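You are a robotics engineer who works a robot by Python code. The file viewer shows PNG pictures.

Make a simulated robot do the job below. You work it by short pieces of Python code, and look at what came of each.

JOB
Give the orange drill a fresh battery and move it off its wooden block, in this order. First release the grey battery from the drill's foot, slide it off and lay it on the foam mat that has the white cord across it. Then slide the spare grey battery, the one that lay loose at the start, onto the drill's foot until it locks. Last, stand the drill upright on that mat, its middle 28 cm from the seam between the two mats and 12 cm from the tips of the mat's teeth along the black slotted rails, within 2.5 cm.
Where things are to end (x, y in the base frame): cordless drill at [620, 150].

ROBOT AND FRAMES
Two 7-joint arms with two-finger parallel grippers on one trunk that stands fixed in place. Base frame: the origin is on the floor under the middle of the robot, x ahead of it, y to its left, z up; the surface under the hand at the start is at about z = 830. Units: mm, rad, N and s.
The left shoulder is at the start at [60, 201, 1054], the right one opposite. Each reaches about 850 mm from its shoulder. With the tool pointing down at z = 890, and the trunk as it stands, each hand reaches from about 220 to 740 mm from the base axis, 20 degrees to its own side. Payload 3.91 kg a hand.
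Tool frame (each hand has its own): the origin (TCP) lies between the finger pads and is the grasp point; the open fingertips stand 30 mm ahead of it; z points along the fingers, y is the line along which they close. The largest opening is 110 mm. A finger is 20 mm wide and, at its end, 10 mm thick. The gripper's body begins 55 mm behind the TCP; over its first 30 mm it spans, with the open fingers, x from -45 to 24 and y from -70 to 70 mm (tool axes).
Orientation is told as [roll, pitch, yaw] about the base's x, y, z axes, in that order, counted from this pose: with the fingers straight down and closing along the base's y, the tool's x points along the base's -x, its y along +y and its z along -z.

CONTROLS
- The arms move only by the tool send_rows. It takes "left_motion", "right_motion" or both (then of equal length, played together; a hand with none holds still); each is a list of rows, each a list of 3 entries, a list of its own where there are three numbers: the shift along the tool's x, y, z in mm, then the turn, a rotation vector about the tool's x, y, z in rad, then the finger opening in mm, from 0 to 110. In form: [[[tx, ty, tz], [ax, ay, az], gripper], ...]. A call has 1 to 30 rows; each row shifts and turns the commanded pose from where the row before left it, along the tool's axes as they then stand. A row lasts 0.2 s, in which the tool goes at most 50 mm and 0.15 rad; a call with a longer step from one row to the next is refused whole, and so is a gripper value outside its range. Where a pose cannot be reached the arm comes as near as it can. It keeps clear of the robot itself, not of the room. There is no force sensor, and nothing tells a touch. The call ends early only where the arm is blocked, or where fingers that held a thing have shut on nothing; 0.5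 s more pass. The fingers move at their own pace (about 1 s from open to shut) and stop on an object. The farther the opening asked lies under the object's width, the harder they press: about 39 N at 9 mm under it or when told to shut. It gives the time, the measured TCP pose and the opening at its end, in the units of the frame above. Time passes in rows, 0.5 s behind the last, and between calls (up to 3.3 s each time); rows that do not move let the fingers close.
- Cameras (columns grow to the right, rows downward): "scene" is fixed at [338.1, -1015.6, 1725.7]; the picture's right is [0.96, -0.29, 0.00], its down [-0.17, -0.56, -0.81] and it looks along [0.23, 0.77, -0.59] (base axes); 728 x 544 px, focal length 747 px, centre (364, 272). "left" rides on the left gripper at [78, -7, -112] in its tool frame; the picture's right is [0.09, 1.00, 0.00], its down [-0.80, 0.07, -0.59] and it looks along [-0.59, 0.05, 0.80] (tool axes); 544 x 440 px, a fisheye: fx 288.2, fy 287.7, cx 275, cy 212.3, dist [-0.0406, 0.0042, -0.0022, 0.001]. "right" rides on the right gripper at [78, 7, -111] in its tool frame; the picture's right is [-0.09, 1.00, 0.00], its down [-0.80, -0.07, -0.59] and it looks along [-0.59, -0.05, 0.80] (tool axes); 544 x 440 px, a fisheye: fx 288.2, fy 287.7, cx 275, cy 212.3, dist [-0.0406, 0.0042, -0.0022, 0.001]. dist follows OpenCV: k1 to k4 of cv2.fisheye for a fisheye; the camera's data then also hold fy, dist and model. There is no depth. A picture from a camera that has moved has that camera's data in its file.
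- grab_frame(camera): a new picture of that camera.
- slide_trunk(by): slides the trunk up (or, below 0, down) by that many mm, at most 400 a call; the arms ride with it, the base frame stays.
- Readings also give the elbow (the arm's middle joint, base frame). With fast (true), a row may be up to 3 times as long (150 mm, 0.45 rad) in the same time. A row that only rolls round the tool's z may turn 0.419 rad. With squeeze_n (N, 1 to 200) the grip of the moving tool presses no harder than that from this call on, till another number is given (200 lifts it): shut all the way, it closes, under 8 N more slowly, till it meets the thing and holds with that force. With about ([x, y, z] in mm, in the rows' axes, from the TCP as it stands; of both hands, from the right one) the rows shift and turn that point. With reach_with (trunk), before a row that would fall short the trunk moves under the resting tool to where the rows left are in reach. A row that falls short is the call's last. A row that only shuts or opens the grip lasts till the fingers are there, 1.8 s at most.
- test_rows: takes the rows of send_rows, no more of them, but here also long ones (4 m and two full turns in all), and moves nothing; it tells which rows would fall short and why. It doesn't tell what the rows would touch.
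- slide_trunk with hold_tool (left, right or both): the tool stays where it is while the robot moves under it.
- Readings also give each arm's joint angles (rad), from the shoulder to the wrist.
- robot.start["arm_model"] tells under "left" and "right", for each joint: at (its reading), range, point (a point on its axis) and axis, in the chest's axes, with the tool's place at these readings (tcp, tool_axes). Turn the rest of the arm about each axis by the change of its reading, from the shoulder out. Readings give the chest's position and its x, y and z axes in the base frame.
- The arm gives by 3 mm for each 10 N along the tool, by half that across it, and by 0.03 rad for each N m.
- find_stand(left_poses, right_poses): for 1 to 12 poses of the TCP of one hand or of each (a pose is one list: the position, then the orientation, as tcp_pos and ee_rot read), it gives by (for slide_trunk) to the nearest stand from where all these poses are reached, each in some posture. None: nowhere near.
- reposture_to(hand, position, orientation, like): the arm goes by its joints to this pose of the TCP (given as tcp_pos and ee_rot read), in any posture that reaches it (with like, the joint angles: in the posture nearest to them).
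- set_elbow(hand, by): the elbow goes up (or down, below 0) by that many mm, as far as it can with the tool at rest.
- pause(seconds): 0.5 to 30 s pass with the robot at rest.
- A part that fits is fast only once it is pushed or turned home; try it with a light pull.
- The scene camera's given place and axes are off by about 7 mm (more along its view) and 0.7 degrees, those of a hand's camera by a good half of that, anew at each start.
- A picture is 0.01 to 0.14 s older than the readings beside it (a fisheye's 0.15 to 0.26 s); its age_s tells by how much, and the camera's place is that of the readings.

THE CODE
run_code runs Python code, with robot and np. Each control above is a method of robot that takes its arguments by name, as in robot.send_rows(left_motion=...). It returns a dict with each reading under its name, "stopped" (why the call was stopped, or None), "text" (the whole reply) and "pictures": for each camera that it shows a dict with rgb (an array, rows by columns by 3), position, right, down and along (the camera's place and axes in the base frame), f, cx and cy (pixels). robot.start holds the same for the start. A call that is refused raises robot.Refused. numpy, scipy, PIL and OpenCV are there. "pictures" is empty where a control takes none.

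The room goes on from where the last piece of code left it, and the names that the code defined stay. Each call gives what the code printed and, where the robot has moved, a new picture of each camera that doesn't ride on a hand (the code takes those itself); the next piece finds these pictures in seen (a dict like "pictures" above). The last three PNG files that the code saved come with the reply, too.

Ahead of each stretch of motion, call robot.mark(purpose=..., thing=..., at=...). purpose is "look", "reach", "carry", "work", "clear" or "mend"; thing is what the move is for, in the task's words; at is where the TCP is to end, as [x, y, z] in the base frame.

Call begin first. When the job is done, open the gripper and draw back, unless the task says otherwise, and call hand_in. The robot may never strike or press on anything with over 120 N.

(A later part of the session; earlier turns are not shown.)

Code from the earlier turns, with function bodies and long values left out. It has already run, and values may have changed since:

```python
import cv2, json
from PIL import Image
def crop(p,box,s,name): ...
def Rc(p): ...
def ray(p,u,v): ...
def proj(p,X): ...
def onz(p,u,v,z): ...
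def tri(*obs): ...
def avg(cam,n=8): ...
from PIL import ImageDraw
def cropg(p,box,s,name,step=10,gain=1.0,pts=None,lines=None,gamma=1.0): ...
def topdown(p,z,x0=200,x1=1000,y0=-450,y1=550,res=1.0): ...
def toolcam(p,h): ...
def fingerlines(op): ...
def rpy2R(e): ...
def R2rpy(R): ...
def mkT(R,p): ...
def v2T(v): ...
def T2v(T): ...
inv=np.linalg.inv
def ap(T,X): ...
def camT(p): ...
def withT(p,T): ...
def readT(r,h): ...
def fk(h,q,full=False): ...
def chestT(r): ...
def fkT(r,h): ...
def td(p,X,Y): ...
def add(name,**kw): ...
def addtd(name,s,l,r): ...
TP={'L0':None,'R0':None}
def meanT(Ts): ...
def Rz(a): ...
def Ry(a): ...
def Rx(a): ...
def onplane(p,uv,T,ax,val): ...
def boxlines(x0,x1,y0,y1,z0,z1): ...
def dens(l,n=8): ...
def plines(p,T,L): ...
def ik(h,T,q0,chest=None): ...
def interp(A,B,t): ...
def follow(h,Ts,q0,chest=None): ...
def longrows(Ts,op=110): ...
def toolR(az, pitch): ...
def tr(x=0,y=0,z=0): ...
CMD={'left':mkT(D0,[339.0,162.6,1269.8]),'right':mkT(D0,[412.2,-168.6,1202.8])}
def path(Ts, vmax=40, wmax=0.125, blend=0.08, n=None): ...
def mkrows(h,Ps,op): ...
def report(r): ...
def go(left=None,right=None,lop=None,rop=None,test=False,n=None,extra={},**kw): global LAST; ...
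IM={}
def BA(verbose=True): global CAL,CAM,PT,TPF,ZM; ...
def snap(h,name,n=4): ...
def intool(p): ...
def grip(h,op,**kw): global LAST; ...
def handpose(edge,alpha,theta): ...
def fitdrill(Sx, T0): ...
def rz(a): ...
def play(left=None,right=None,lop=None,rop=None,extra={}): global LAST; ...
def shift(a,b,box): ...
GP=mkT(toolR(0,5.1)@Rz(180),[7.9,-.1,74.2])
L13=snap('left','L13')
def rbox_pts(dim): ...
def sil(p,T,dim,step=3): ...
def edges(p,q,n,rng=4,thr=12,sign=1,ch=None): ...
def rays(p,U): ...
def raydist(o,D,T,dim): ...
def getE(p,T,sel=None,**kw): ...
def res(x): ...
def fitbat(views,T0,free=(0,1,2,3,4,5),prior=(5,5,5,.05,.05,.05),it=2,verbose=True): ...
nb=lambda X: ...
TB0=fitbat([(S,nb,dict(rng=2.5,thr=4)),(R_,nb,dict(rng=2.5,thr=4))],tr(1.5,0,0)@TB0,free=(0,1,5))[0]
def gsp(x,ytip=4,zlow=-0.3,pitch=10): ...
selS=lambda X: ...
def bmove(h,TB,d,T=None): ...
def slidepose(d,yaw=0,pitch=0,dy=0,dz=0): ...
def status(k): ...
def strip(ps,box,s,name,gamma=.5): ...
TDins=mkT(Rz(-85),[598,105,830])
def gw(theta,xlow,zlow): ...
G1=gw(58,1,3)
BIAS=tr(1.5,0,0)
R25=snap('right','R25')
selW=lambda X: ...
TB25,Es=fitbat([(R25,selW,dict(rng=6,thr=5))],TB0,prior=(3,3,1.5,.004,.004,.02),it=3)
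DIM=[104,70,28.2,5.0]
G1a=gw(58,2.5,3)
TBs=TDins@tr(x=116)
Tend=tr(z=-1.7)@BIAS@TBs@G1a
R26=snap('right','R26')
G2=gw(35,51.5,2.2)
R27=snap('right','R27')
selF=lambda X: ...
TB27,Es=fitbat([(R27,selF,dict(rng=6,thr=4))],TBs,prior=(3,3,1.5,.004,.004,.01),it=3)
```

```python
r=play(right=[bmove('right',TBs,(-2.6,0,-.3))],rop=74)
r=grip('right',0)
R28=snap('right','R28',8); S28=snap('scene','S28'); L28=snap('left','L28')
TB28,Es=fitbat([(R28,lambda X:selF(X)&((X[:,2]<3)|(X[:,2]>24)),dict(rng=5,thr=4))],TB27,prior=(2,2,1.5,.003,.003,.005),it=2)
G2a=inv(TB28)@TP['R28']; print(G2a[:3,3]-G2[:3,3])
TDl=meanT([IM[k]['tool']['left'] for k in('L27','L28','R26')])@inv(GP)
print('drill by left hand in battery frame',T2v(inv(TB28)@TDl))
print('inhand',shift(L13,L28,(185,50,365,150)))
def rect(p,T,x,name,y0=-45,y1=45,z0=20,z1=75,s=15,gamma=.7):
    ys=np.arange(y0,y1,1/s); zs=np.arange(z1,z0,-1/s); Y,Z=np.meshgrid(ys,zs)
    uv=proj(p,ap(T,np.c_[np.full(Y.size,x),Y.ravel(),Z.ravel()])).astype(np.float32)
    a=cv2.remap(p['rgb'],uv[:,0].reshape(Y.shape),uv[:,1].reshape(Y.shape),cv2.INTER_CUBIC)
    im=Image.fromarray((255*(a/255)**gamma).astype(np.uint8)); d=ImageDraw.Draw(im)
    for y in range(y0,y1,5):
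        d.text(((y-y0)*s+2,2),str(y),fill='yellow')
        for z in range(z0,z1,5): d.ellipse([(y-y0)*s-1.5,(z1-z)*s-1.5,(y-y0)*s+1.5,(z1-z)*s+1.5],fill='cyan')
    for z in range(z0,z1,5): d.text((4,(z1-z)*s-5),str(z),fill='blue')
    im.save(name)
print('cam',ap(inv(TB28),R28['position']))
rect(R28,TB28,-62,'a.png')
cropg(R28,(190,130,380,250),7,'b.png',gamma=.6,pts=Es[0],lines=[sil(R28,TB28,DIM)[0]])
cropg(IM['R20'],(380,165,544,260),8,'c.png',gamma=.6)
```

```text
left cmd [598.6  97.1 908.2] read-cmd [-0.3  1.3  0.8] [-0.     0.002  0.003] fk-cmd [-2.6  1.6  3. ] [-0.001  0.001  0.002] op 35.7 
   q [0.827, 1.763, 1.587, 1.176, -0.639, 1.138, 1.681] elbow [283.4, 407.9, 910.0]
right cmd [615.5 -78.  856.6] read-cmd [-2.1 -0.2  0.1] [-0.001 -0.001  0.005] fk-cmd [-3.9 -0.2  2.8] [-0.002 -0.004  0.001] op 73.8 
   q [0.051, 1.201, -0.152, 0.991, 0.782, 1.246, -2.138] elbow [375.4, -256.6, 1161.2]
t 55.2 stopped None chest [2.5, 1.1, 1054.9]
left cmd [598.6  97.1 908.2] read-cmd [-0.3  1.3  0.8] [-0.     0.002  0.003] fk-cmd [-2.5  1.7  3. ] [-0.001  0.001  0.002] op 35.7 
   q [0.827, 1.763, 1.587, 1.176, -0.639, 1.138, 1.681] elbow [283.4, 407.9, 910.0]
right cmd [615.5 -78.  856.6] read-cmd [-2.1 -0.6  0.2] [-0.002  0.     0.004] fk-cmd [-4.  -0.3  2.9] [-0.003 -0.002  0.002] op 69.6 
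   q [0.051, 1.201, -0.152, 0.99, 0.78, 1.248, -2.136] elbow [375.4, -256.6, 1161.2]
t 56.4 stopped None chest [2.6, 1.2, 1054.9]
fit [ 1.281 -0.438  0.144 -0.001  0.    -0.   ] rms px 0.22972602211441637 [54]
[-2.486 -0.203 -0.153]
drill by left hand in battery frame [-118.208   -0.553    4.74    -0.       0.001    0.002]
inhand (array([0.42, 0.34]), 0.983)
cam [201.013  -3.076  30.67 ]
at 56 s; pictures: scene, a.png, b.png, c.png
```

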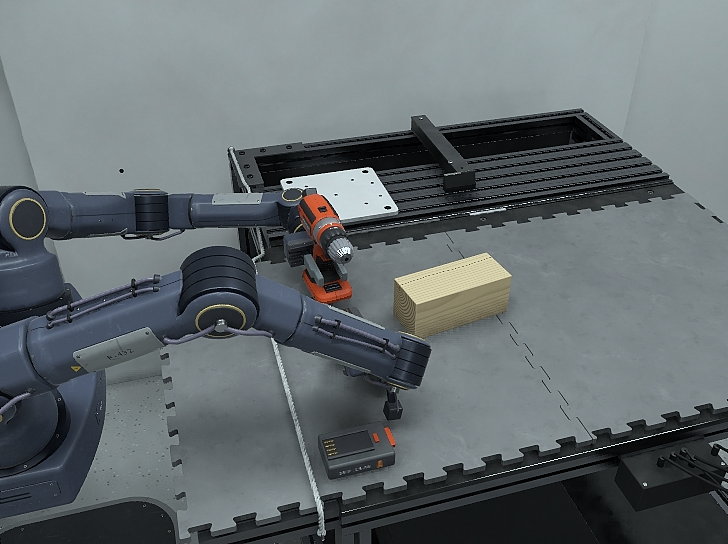

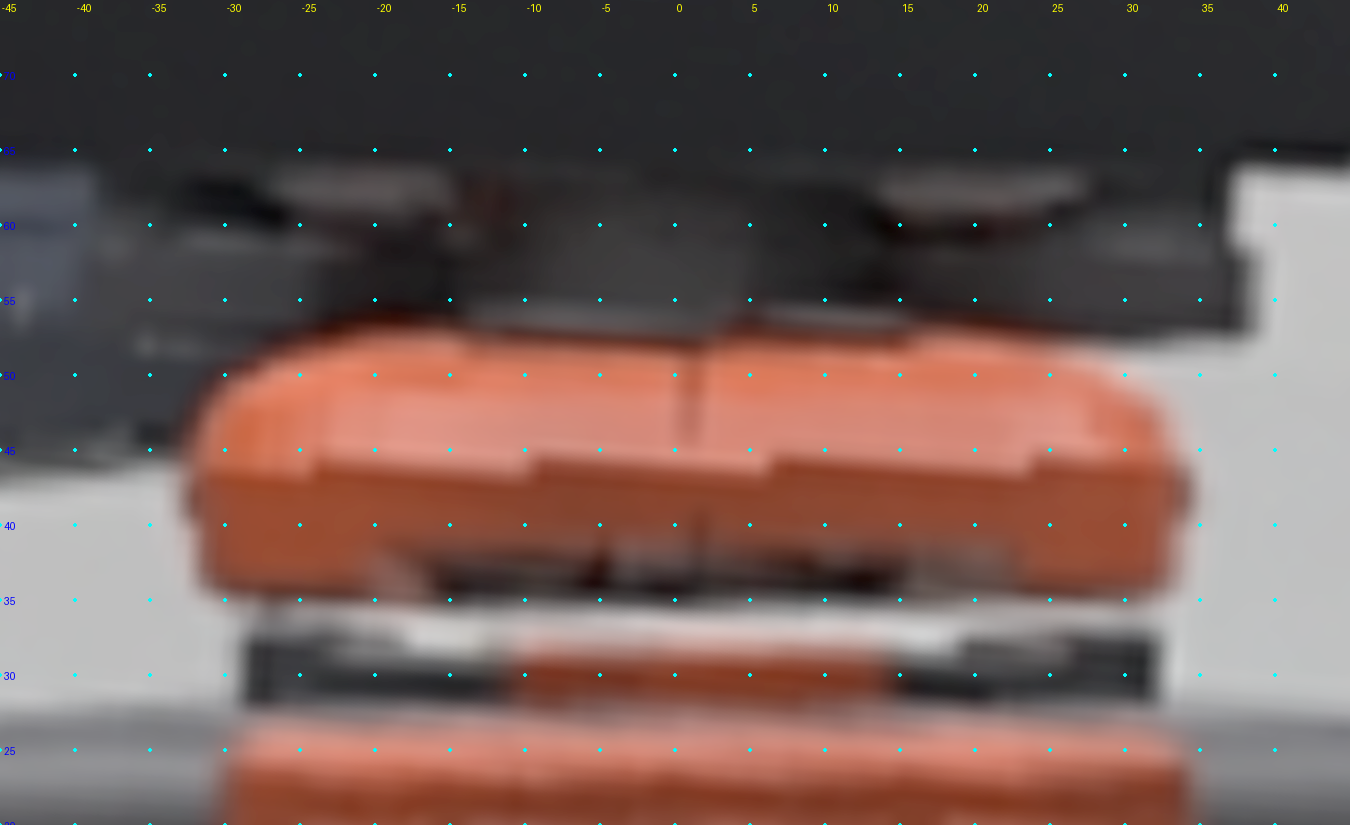

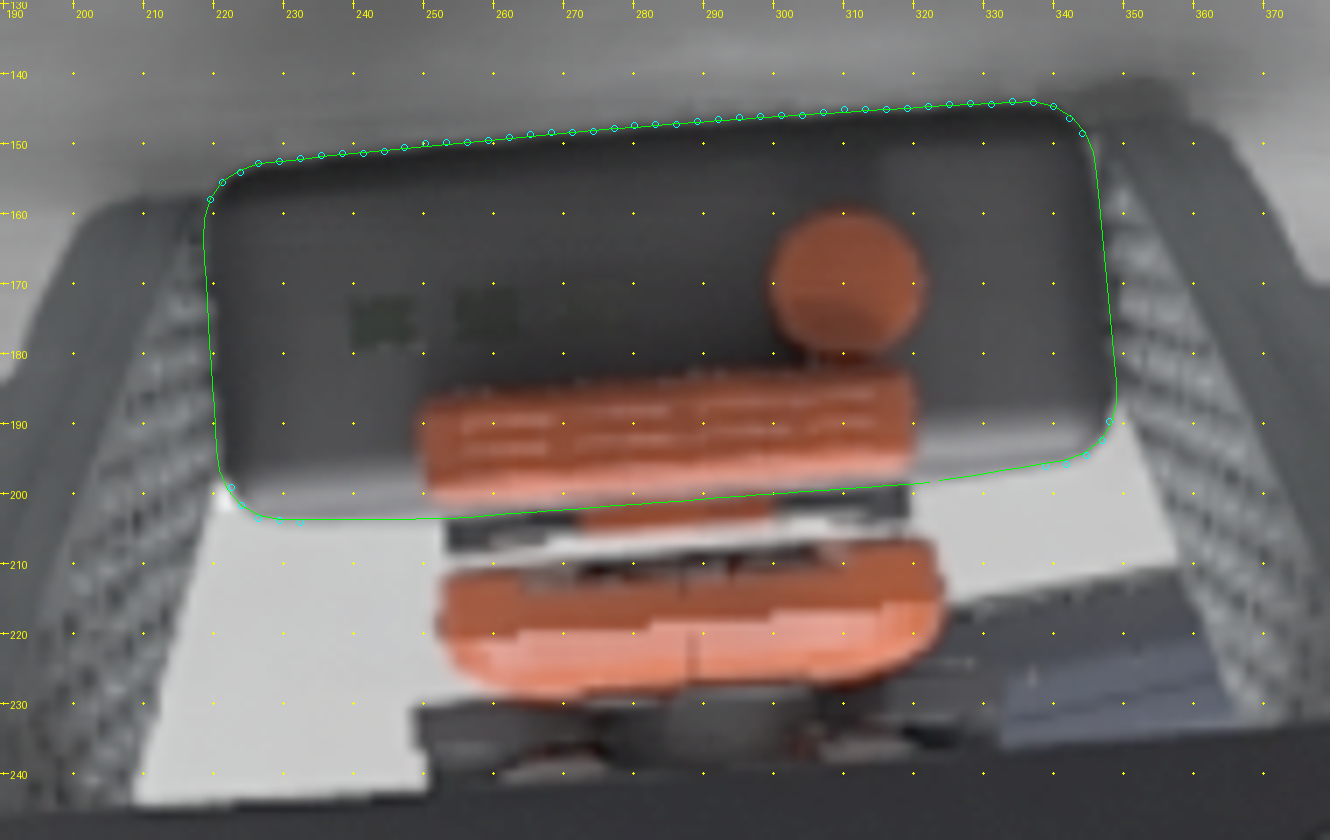

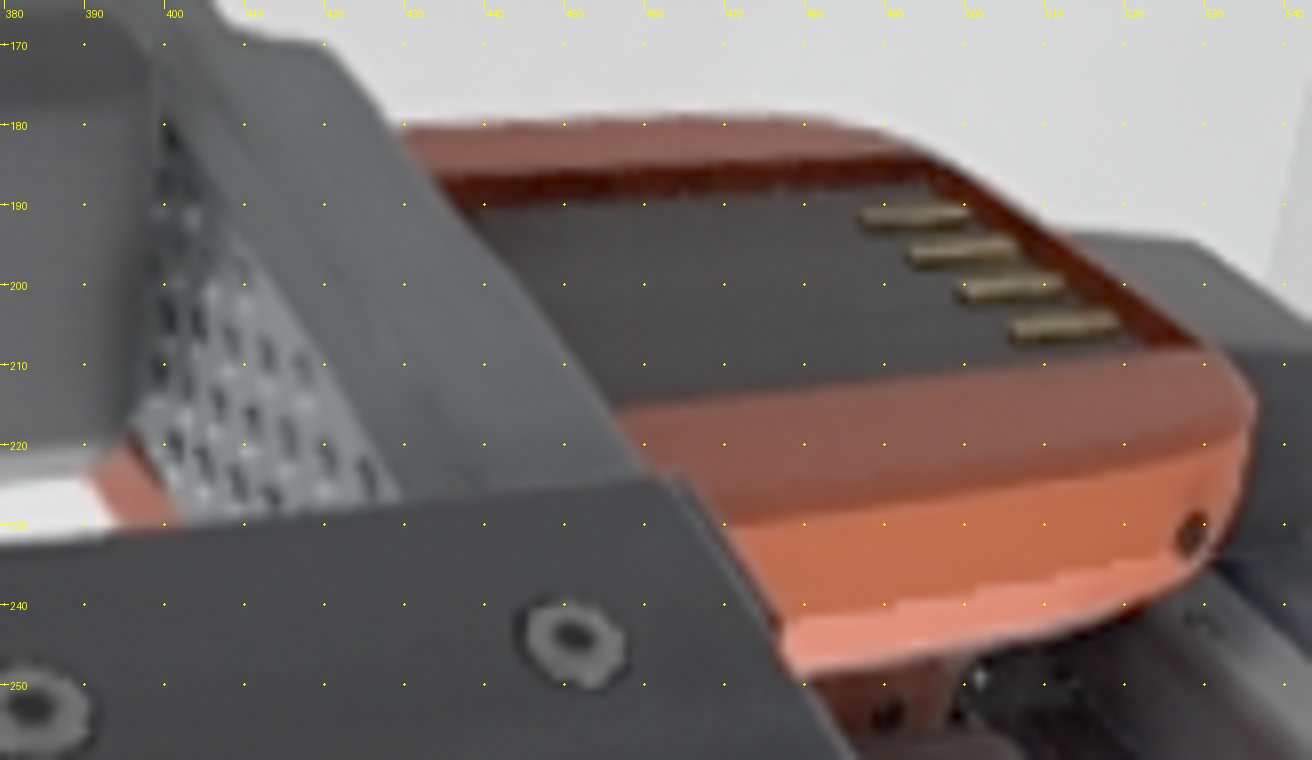

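```python
TA_=mkT(Rz(-84.9),TB28[:3,3])
robot.mark(purpose='work',thing='spare grey battery',at=bmove('right',TA_,(-118,1,0))[:3,3].tolist())
r=go(left=[tr(z=-4.4)@CMD['left']],right=[bmove('right',TA_,(-11,1.0,0.3))],n=3)
def view(k,x):
    R=snap('right','R%d'%k,6); Sx=snap('scene','S%d'%k); L=snap('left','L%d'%k)
    TB=R['tool']['right']@inv(G2a); TD=L['tool']['left']@inv(GP)
    print('drill in battery frame by readings',T2v(inv(TB)@TD))
    print('drill in scene',shift(S28,Sx,(296,192,354,262)),'inhand',shift(L28,L,(185,50,365,150)),'bat in hand',shift(R28,R,(235,152,335,197)),'latch',shift(R28,R,(262,192,310,206)))
    rect(R,TB,x,'a.png',z0=15,z1=65); cropg(R,(170,130,400,260),6,'b.png',gamma=.6)
    return R,TB
R29,TB29=view(29,-52)
```

```text
left cmd [598.6  97.1 903.8] read-cmd [-0.6  1.4  1.8] [-0.     0.001  0.002] fk-cmd [-2.4  1.5  4. ] [ 0.    -0.001  0.002] op 35.7 
   q [0.827, 1.782, 1.606, 1.171, -0.667, 1.148, 1.684] elbow [281.3, 403.9, 902.0]
right cmd [615.5 -67.  856.9] read-cmd [-2.4 -1.1  0.1] [-0.002  0.     0.004] fk-cmd [-3.5 -0.8  2.4] [-0.003 -0.002  0.002] op 69.6 
   q [0.037, 1.208, -0.145, 0.99, 0.782, 1.232, -2.126] elbow [374.3, -253.2, 1162.9]
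t 57.4 stopped None chest [2.5, 1.1, 1055.3]
drill in battery frame by readings [-107.01    -1.235    1.08     0.      -0.       0.001]
drill in scene (array([-0.12,  1.72]), 0.958) inhand (array([ 0., -0.]), 0.994) bat in hand (array([0.02, 0.01]), 0.999) latch (array([-4.43,  0.1 ]), 0.809)
at 57 s; pictures: scene, a.png, b.png
```

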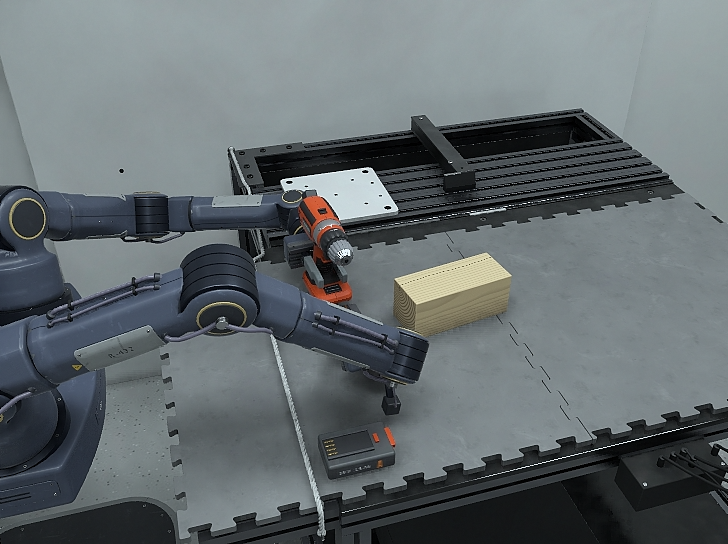

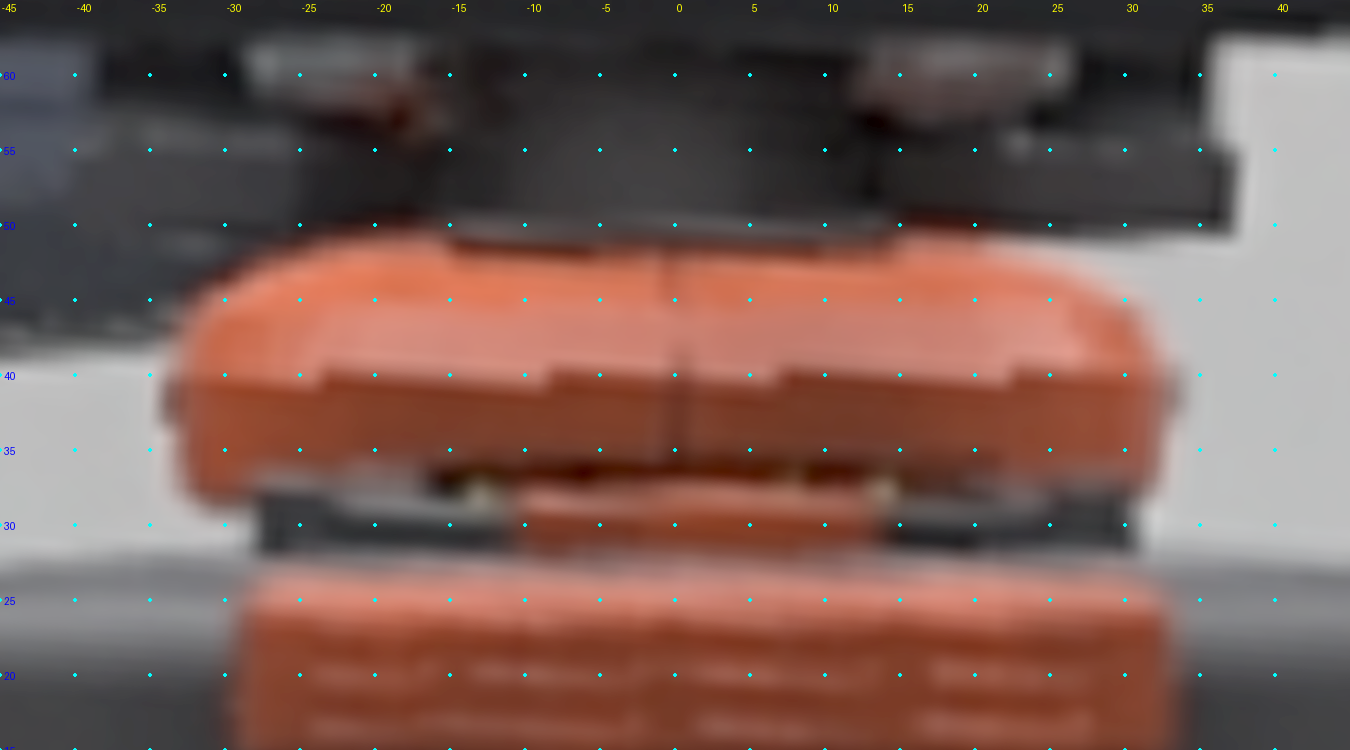

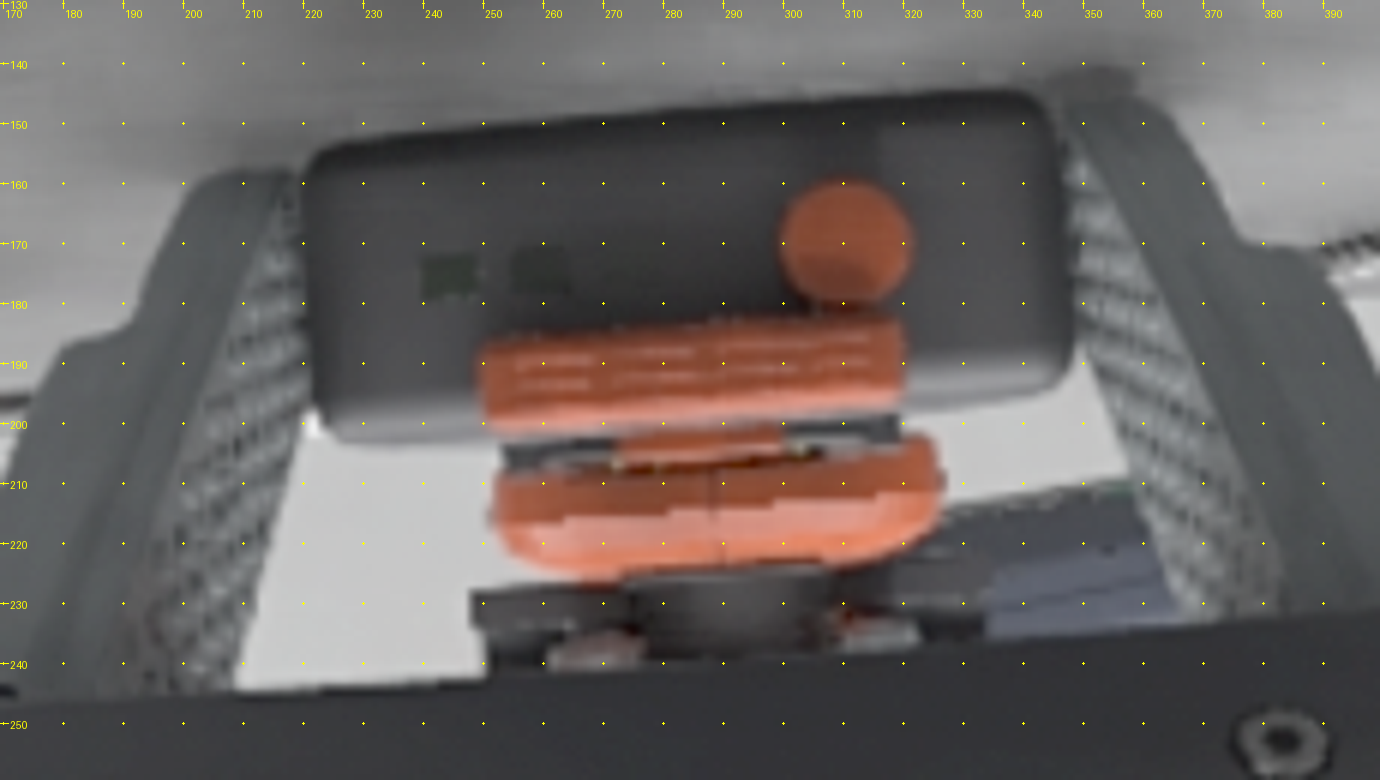

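```python
r=go(right=[bmove('right',TA_,(-22,0,0.1))],n=3)
R30,TB30=view(30,-30)
```

```text
left cmd [598.6  97.1 903.8] read-cmd [-0.6  1.2  1.6] [-0.     0.001  0.006] fk-cmd [-2.4  1.3  3.2] [ 0.001 -0.     0.002] op 35.7 
   q [0.827, 1.782, 1.604, 1.171, -0.667, 1.147, 1.684] elbow [281.3, 403.9, 902.0]
right cmd [613.6 -45.1 857. ] read-cmd [-1.4 -0.4  0.4] [-0.002  0.     0.004] fk-cmd [-3.2  1.   2.6] [-0.    -0.001  0.003] op 69.6 
   q [0.005, 1.215, -0.129, 1.005, 0.789, 1.194, -2.11] elbow [377.0, -246.7, 1164.6]
t 58.3 stopped None chest [2.5, 1.2, 1055.3]
drill in battery frame by readings [-84.62   -2.499   0.798   0.001  -0.001   0.003]
drill in scene (array([-0.08,  1.88]), 0.961) inhand (array([-0.01, -0.04]), 0.992) bat in hand (array([ 0.05, -0.01]), 0.995) latch (array([-4.68,  0.1 ]), 0.812)
at 58 s; pictures: scene, a.png, b.png
```

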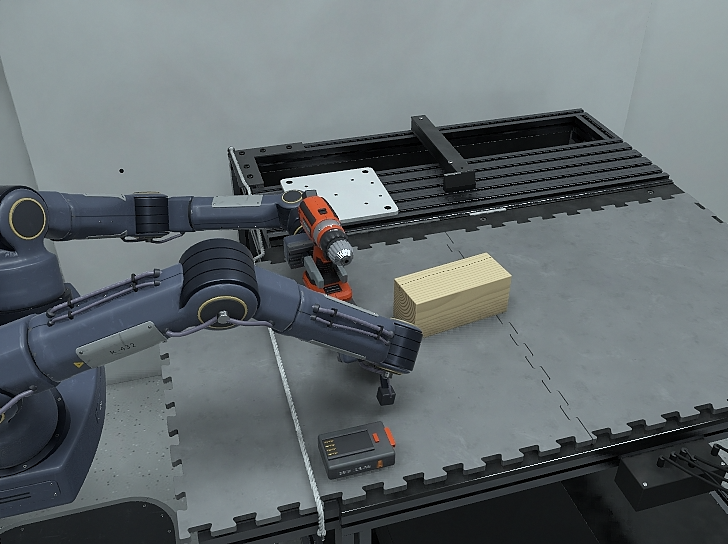

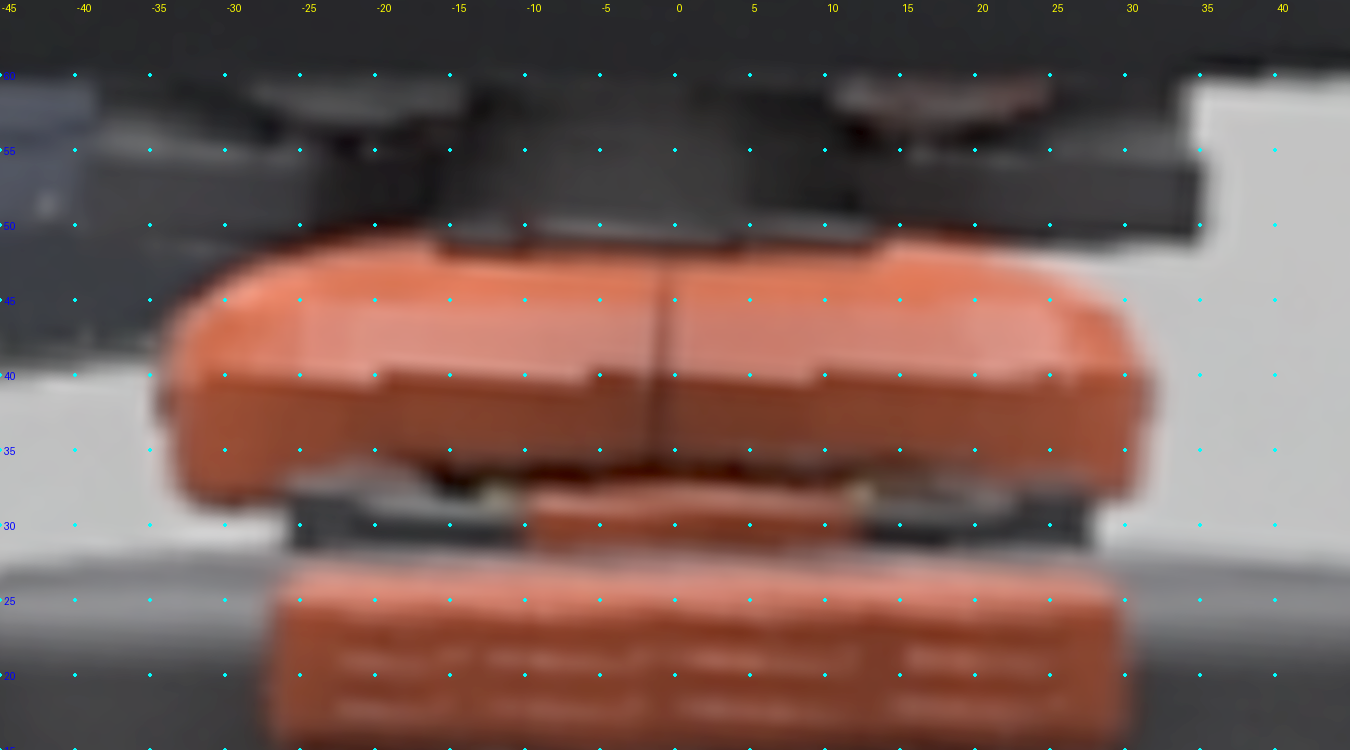

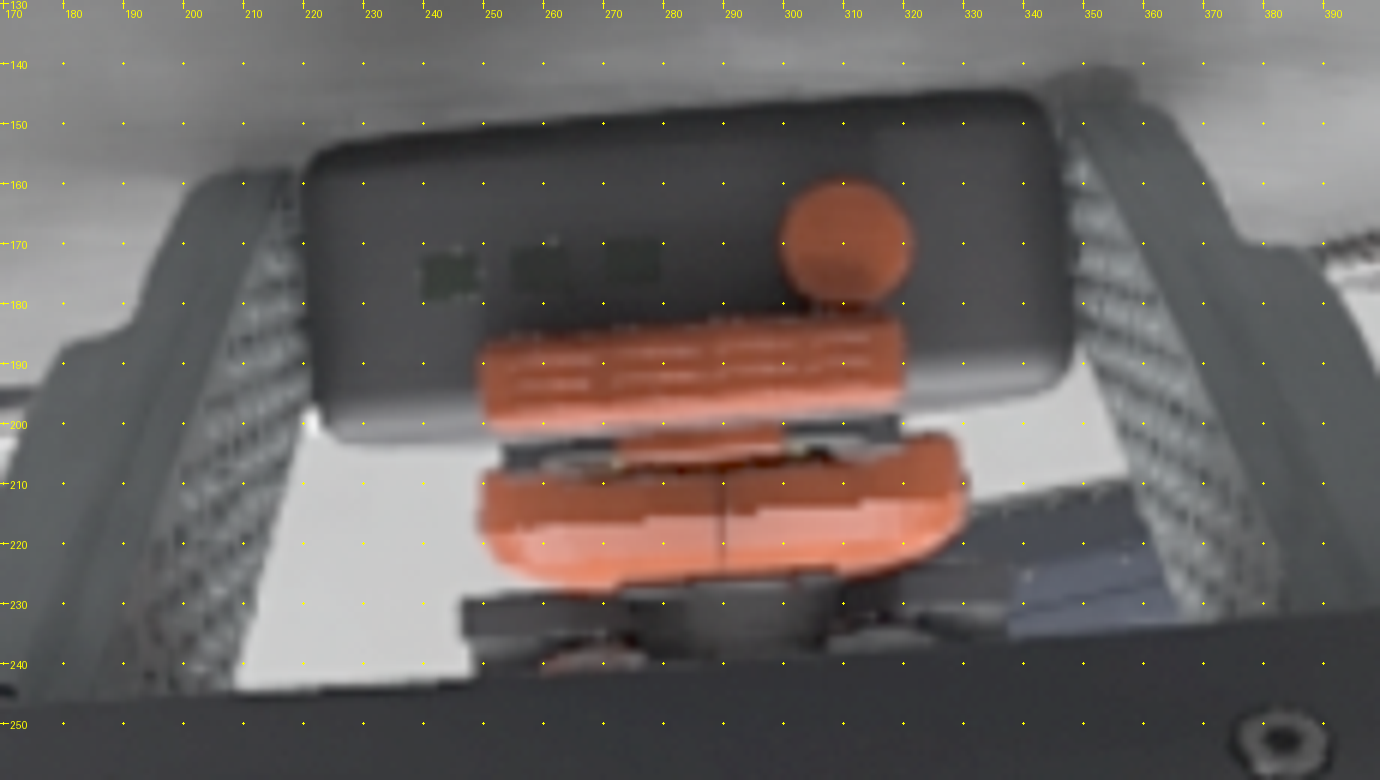

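```python
r=go(right=[bmove('right',TA_,(-20,-1.2,0)),bmove('right',TA_,(-74,-1.4,0.3))],left=[tr(z=-.5)@CMD['left']],vmax=13)
R31,TB31=view(31,44)
```

```text
left cmd [598.6  97.1 903.3] read-cmd [-0.6  1.4  2.1] [-0.002  0.001  0.002] fk-cmd [-2.3  1.8  3.9] [-0.     0.001  0.003] op 35.7 
   q [0.827, 1.782, 1.606, 1.171, -0.667, 1.148, 1.686] elbow [281.3, 403.9, 902.0]
right cmd [605.6  28.5 857.3] read-cmd [-2.1  0.5 -0.1] [-0.003  0.001  0.005] fk-cmd [-3.3  0.7  1.9] [-0.002  0.001  0.   ] op 69.6 
   q [-0.11, 1.244, -0.108, 1.037, 0.833, 1.08, -2.063] elbow [378.8, -206.8, 1166.5]
t 60.2 stopped None chest [2.6, 1.4, 1054.8]
drill in battery frame by readings [-10.087  -1.342   0.745  -0.     -0.001   0.001]
drill in scene (array([-0.  ,  1.89]), 0.956) inhand (array([-0.03, -0.04]), 0.989) bat in hand (array([-0.04, -0.05]), 0.995) latch (array([-223.96,  -22.32]), 0.61)
at 60 s; pictures: scene, a.png, b.png
```

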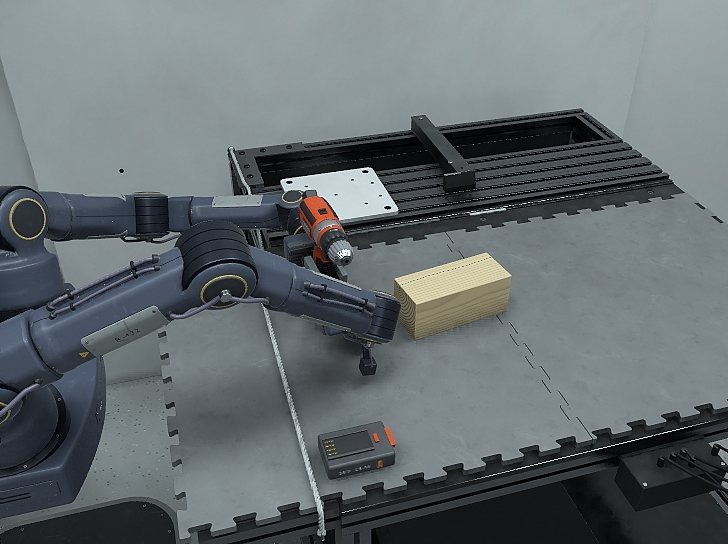

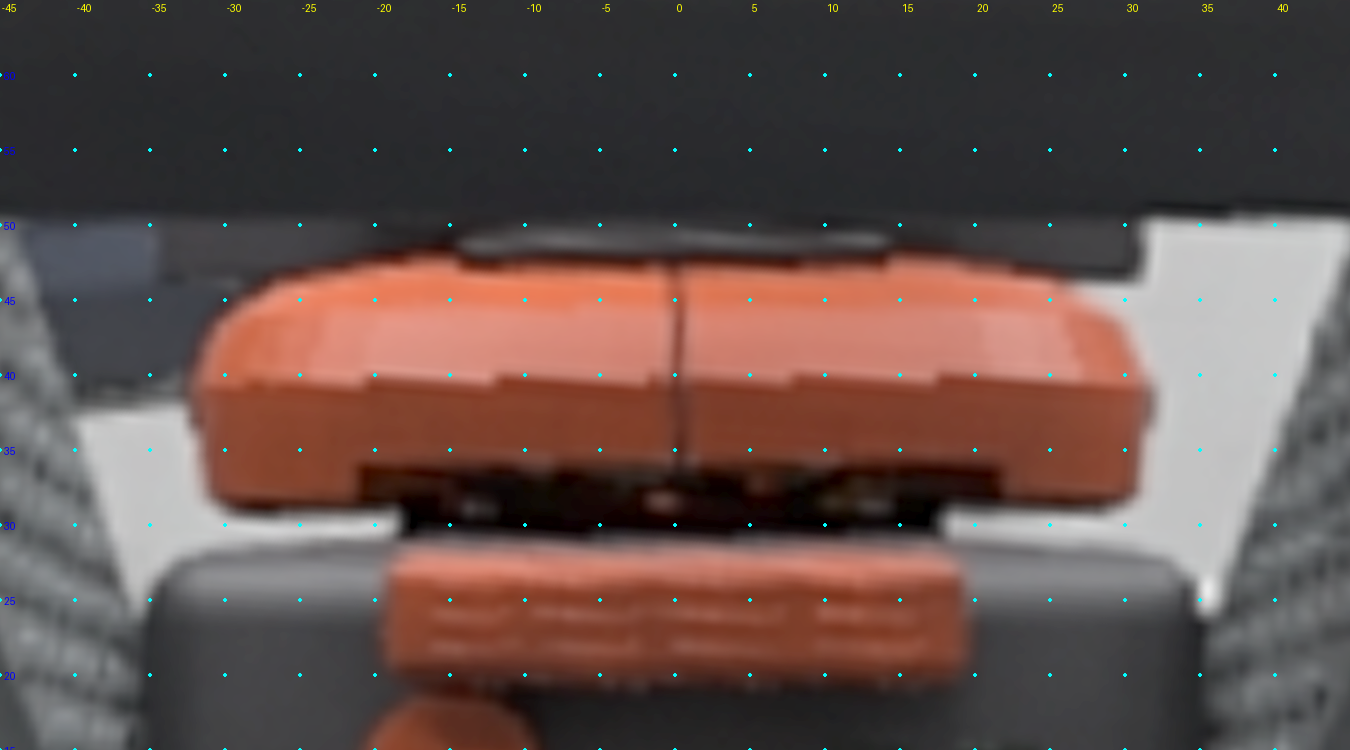

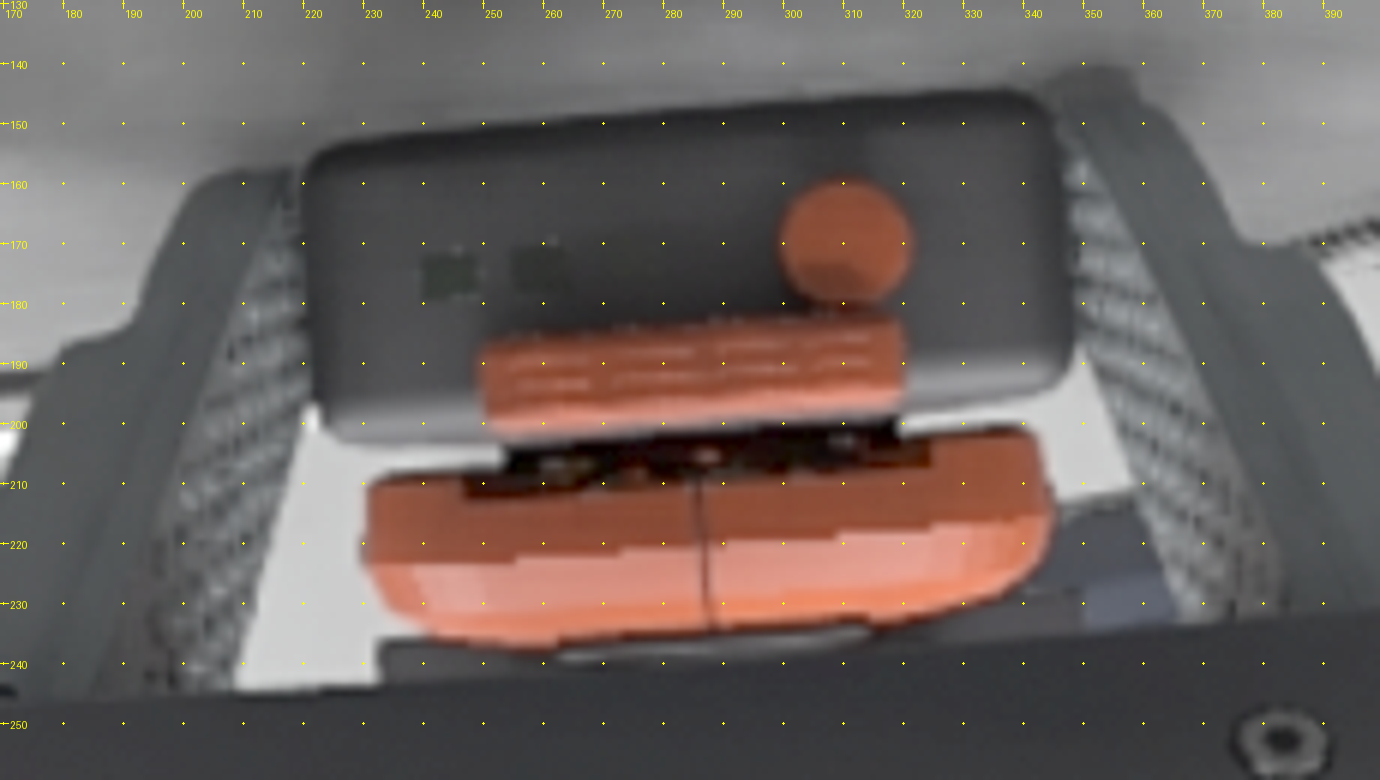

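```python
C31=CMD['right'].copy()
r=go(right=[bmove('right',TA_,(-22,0,0.5))],n=6)
R32,TB32=view(32,54)
```

```text
left cmd [598.6  97.1 903.3] read-cmd [-0.3  5.6  1.1] [ 0.002  0.004 -0.006] fk-cmd [-2.6  6.4  3.2] [ 0.003  0.002 -0.004] op 35.7 
   q [0.829, 1.777, 1.606, 1.161, -0.663, 1.166, 1.682] elbow [283.2, 407.0, 903.7]
right cmd [603.6  50.4 857.8] read-cmd [-0.7 -4.2  0. ] [0.002 0.002 0.002] fk-cmd [-1.8 -4.   2.2] [ 0.001 -0.     0.003] op 69.6 
   q [-0.131, 1.258, -0.094, 1.026, 0.834, 1.061, -2.046] elbow [380.8, -196.0, 1167.6]
t 61.8 stopped None chest [2.7, 1.5, 1054.8]
drill in battery frame by readings [ 2.482 -0.961 -0.726 -0.001 -0.001 -0.005]
drill in scene (array([-0.63,  0.74]), 0.954) inhand (array([0.07, 0.06]), 0.992) bat in hand (array([-0.2 , -0.32]), 0.908) latch (array([-249.92,  -24.93]), 0.657)
at 62 s; pictures: scene, a.png, b.png
```

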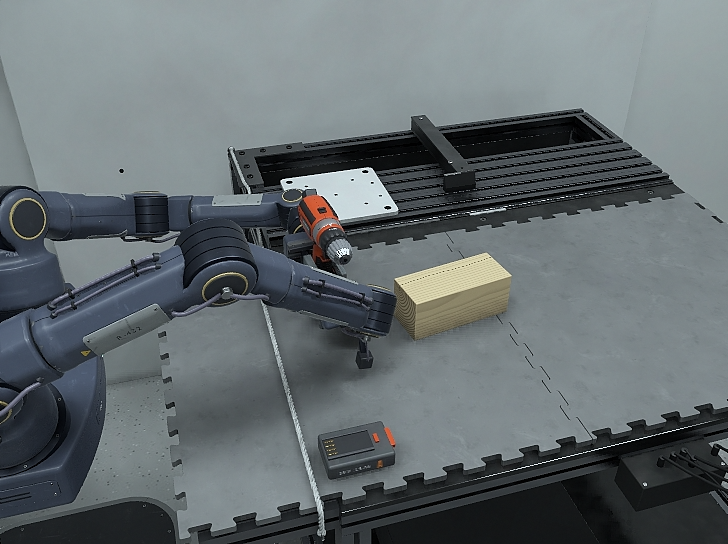

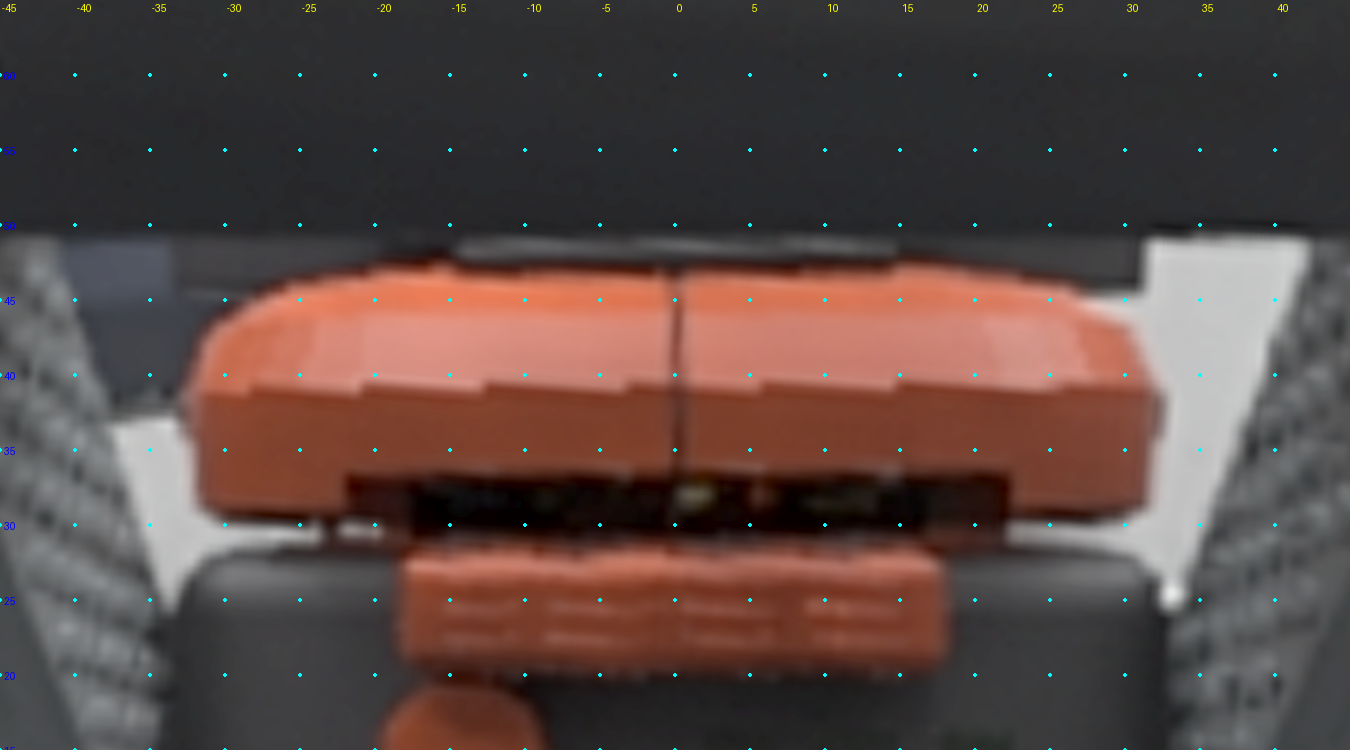

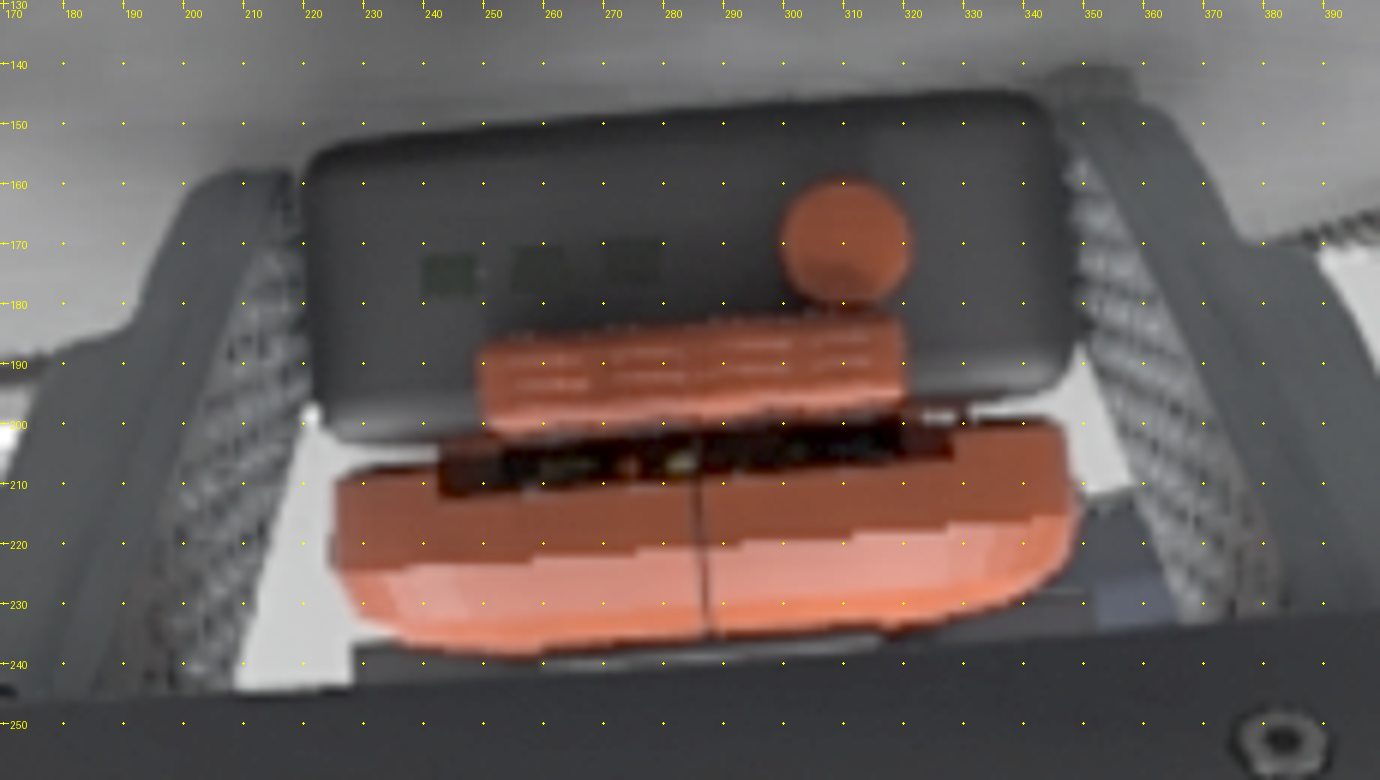

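```python
r=go(right=[bmove('right',TA_,(-12,0,0.5))],n=4)
R33,TB33=view(33,54)
print('foot L',shift(R32,R33,(224,205,256,238)),'foot R',shift(R32,R33,(316,198,350,234)),'bat L',shift(R32,R33,(216,150,256,200)),'bat R',shift(R32,R33,(300,142,350,194)))
```

```text
left cmd [598.6  97.1 903.3] read-cmd [-0.2 10.8  2.6] [ 0.014  0.003 -0.003] fk-cmd [-2.  10.8  4.5] [ 0.012  0.001 -0.001] op 35.7 
   q [0.833, 1.768, 1.606, 1.159, -0.665, 1.171, 1.684] elbow [283.5, 409.9, 906.7]
right cmd [602.6  62.4 858.3] read-cmd [  0.7 -12.1  -2.2] [-0.009 -0.     0.003] fk-cmd [-1.9 -9.6  0.7] [-0.008  0.     0.002] op 69.7 
   q [-0.154, 1.264, -0.115, 1.025, 0.852, 1.056, -2.042] elbow [376.3, -188.0, 1164.9]
t 62.9 stopped None chest [2.5, 1.4, 1055.2]
drill in battery frame by readings [ 0.901 -0.722  2.486 -0.001  0.021 -0.002]
drill in scene (array([-0.5 ,  0.14]), 0.914) inhand (array([-0.32, -0.13]), 0.91) bat in hand (array([ 0.01, -0.78]), 0.894) latch (array([-257.27,  -27.64]), 0.694)
foot L (array([-0.46,  0.15]), 0.945) foot R (array([0.6 , 0.23]), 0.955) bat L (array([-0.12,  0.15]), 0.983) bat R (array([ 0.23, -0.06]), 0.983)
at 63 s; pictures: scene, a.png, b.png
```

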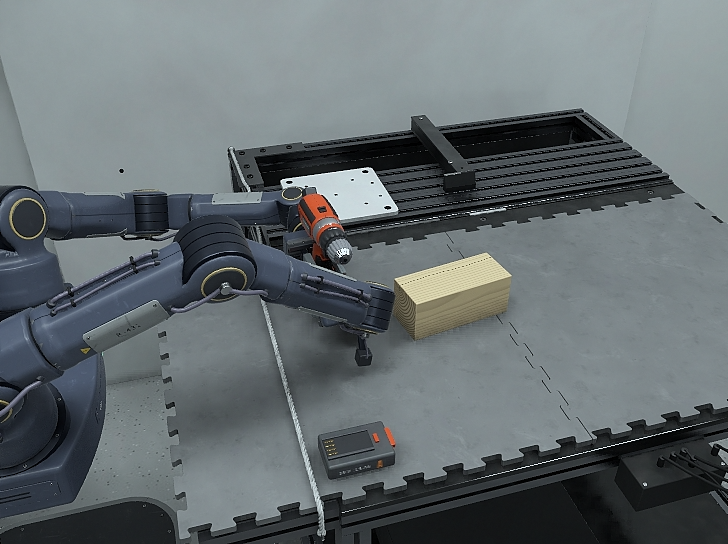

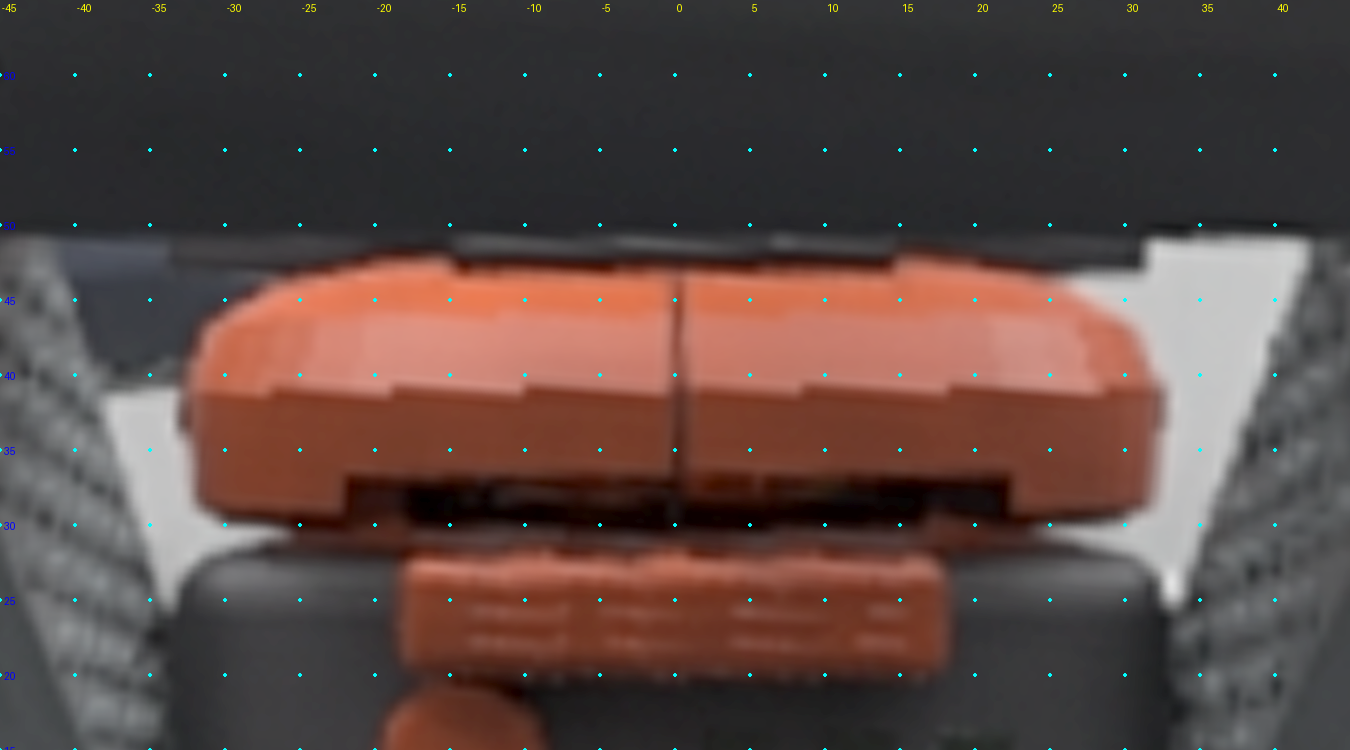

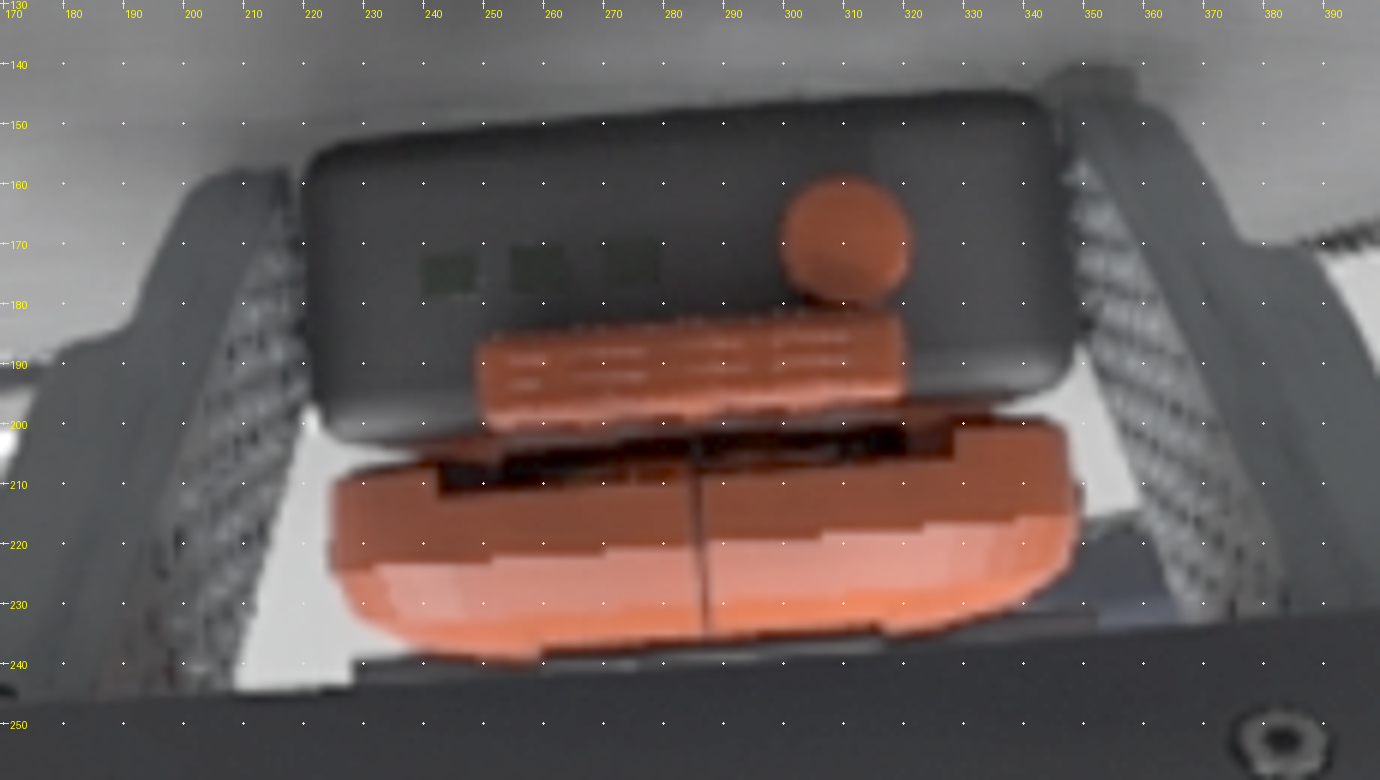

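```python
r=go(right=[bmove('right',TA_,(29,0,-0.7))],n=5)
R34,TB34=view(34,54)
print('foot L',shift(R32,R34,(224,205,256,238)),'foot R',shift(R32,R34,(316,198,350,234)),'bat L',shift(R32,R34,(216,150,256,200)),'bat R',shift(R32,R34,(300,142,350,194)))
```

```text
left cmd [598.6  97.1 903.3] read-cmd [-2.2 -2.4  1.8] [-0.002  0.001 -0.002] fk-cmd [-3.2 -1.5  4.1] [-0.003 -0.001 -0.003] op 35.7 
   q [0.822, 1.785, 1.604, 1.171, -0.665, 1.147, 1.682] elbow [284.4, 405.1, 902.1]
right cmd [605.2  33.5 857.6] read-cmd [-2.7  6.1  0.2] [-0.013 -0.001  0.003] fk-cmd [-4.8  6.1  1.3] [-0.012  0.     0.004] op 69.6 
   q [-0.134, 1.25, -0.117, 1.037, 0.84, 1.068, -2.054] elbow [378.9, -199.0, 1167.8]
t 64.2 stopped None chest [2.4, 1.7, 1055.2]
drill in battery frame by readings [ 3.477 -1.575  1.535 -0.001  0.009 -0.004]
drill in scene (array([0.27, 3.19]), 0.904) inhand (array([-0.43, -0.26]), 0.689) bat in hand (array([-0.01, -0.78]), 0.906) latch (array([-242.65,  -25.76]), 0.674)
foot L (array([0.24, 0.8 ]), 0.961) foot R (array([1.13, 0.68]), 0.963) bat L (array([-0.06,  0.16]), 0.983) bat R (array([ 0.16, -0.06]), 0.984)
at 64 s; pictures: scene, a.png, b.png
```

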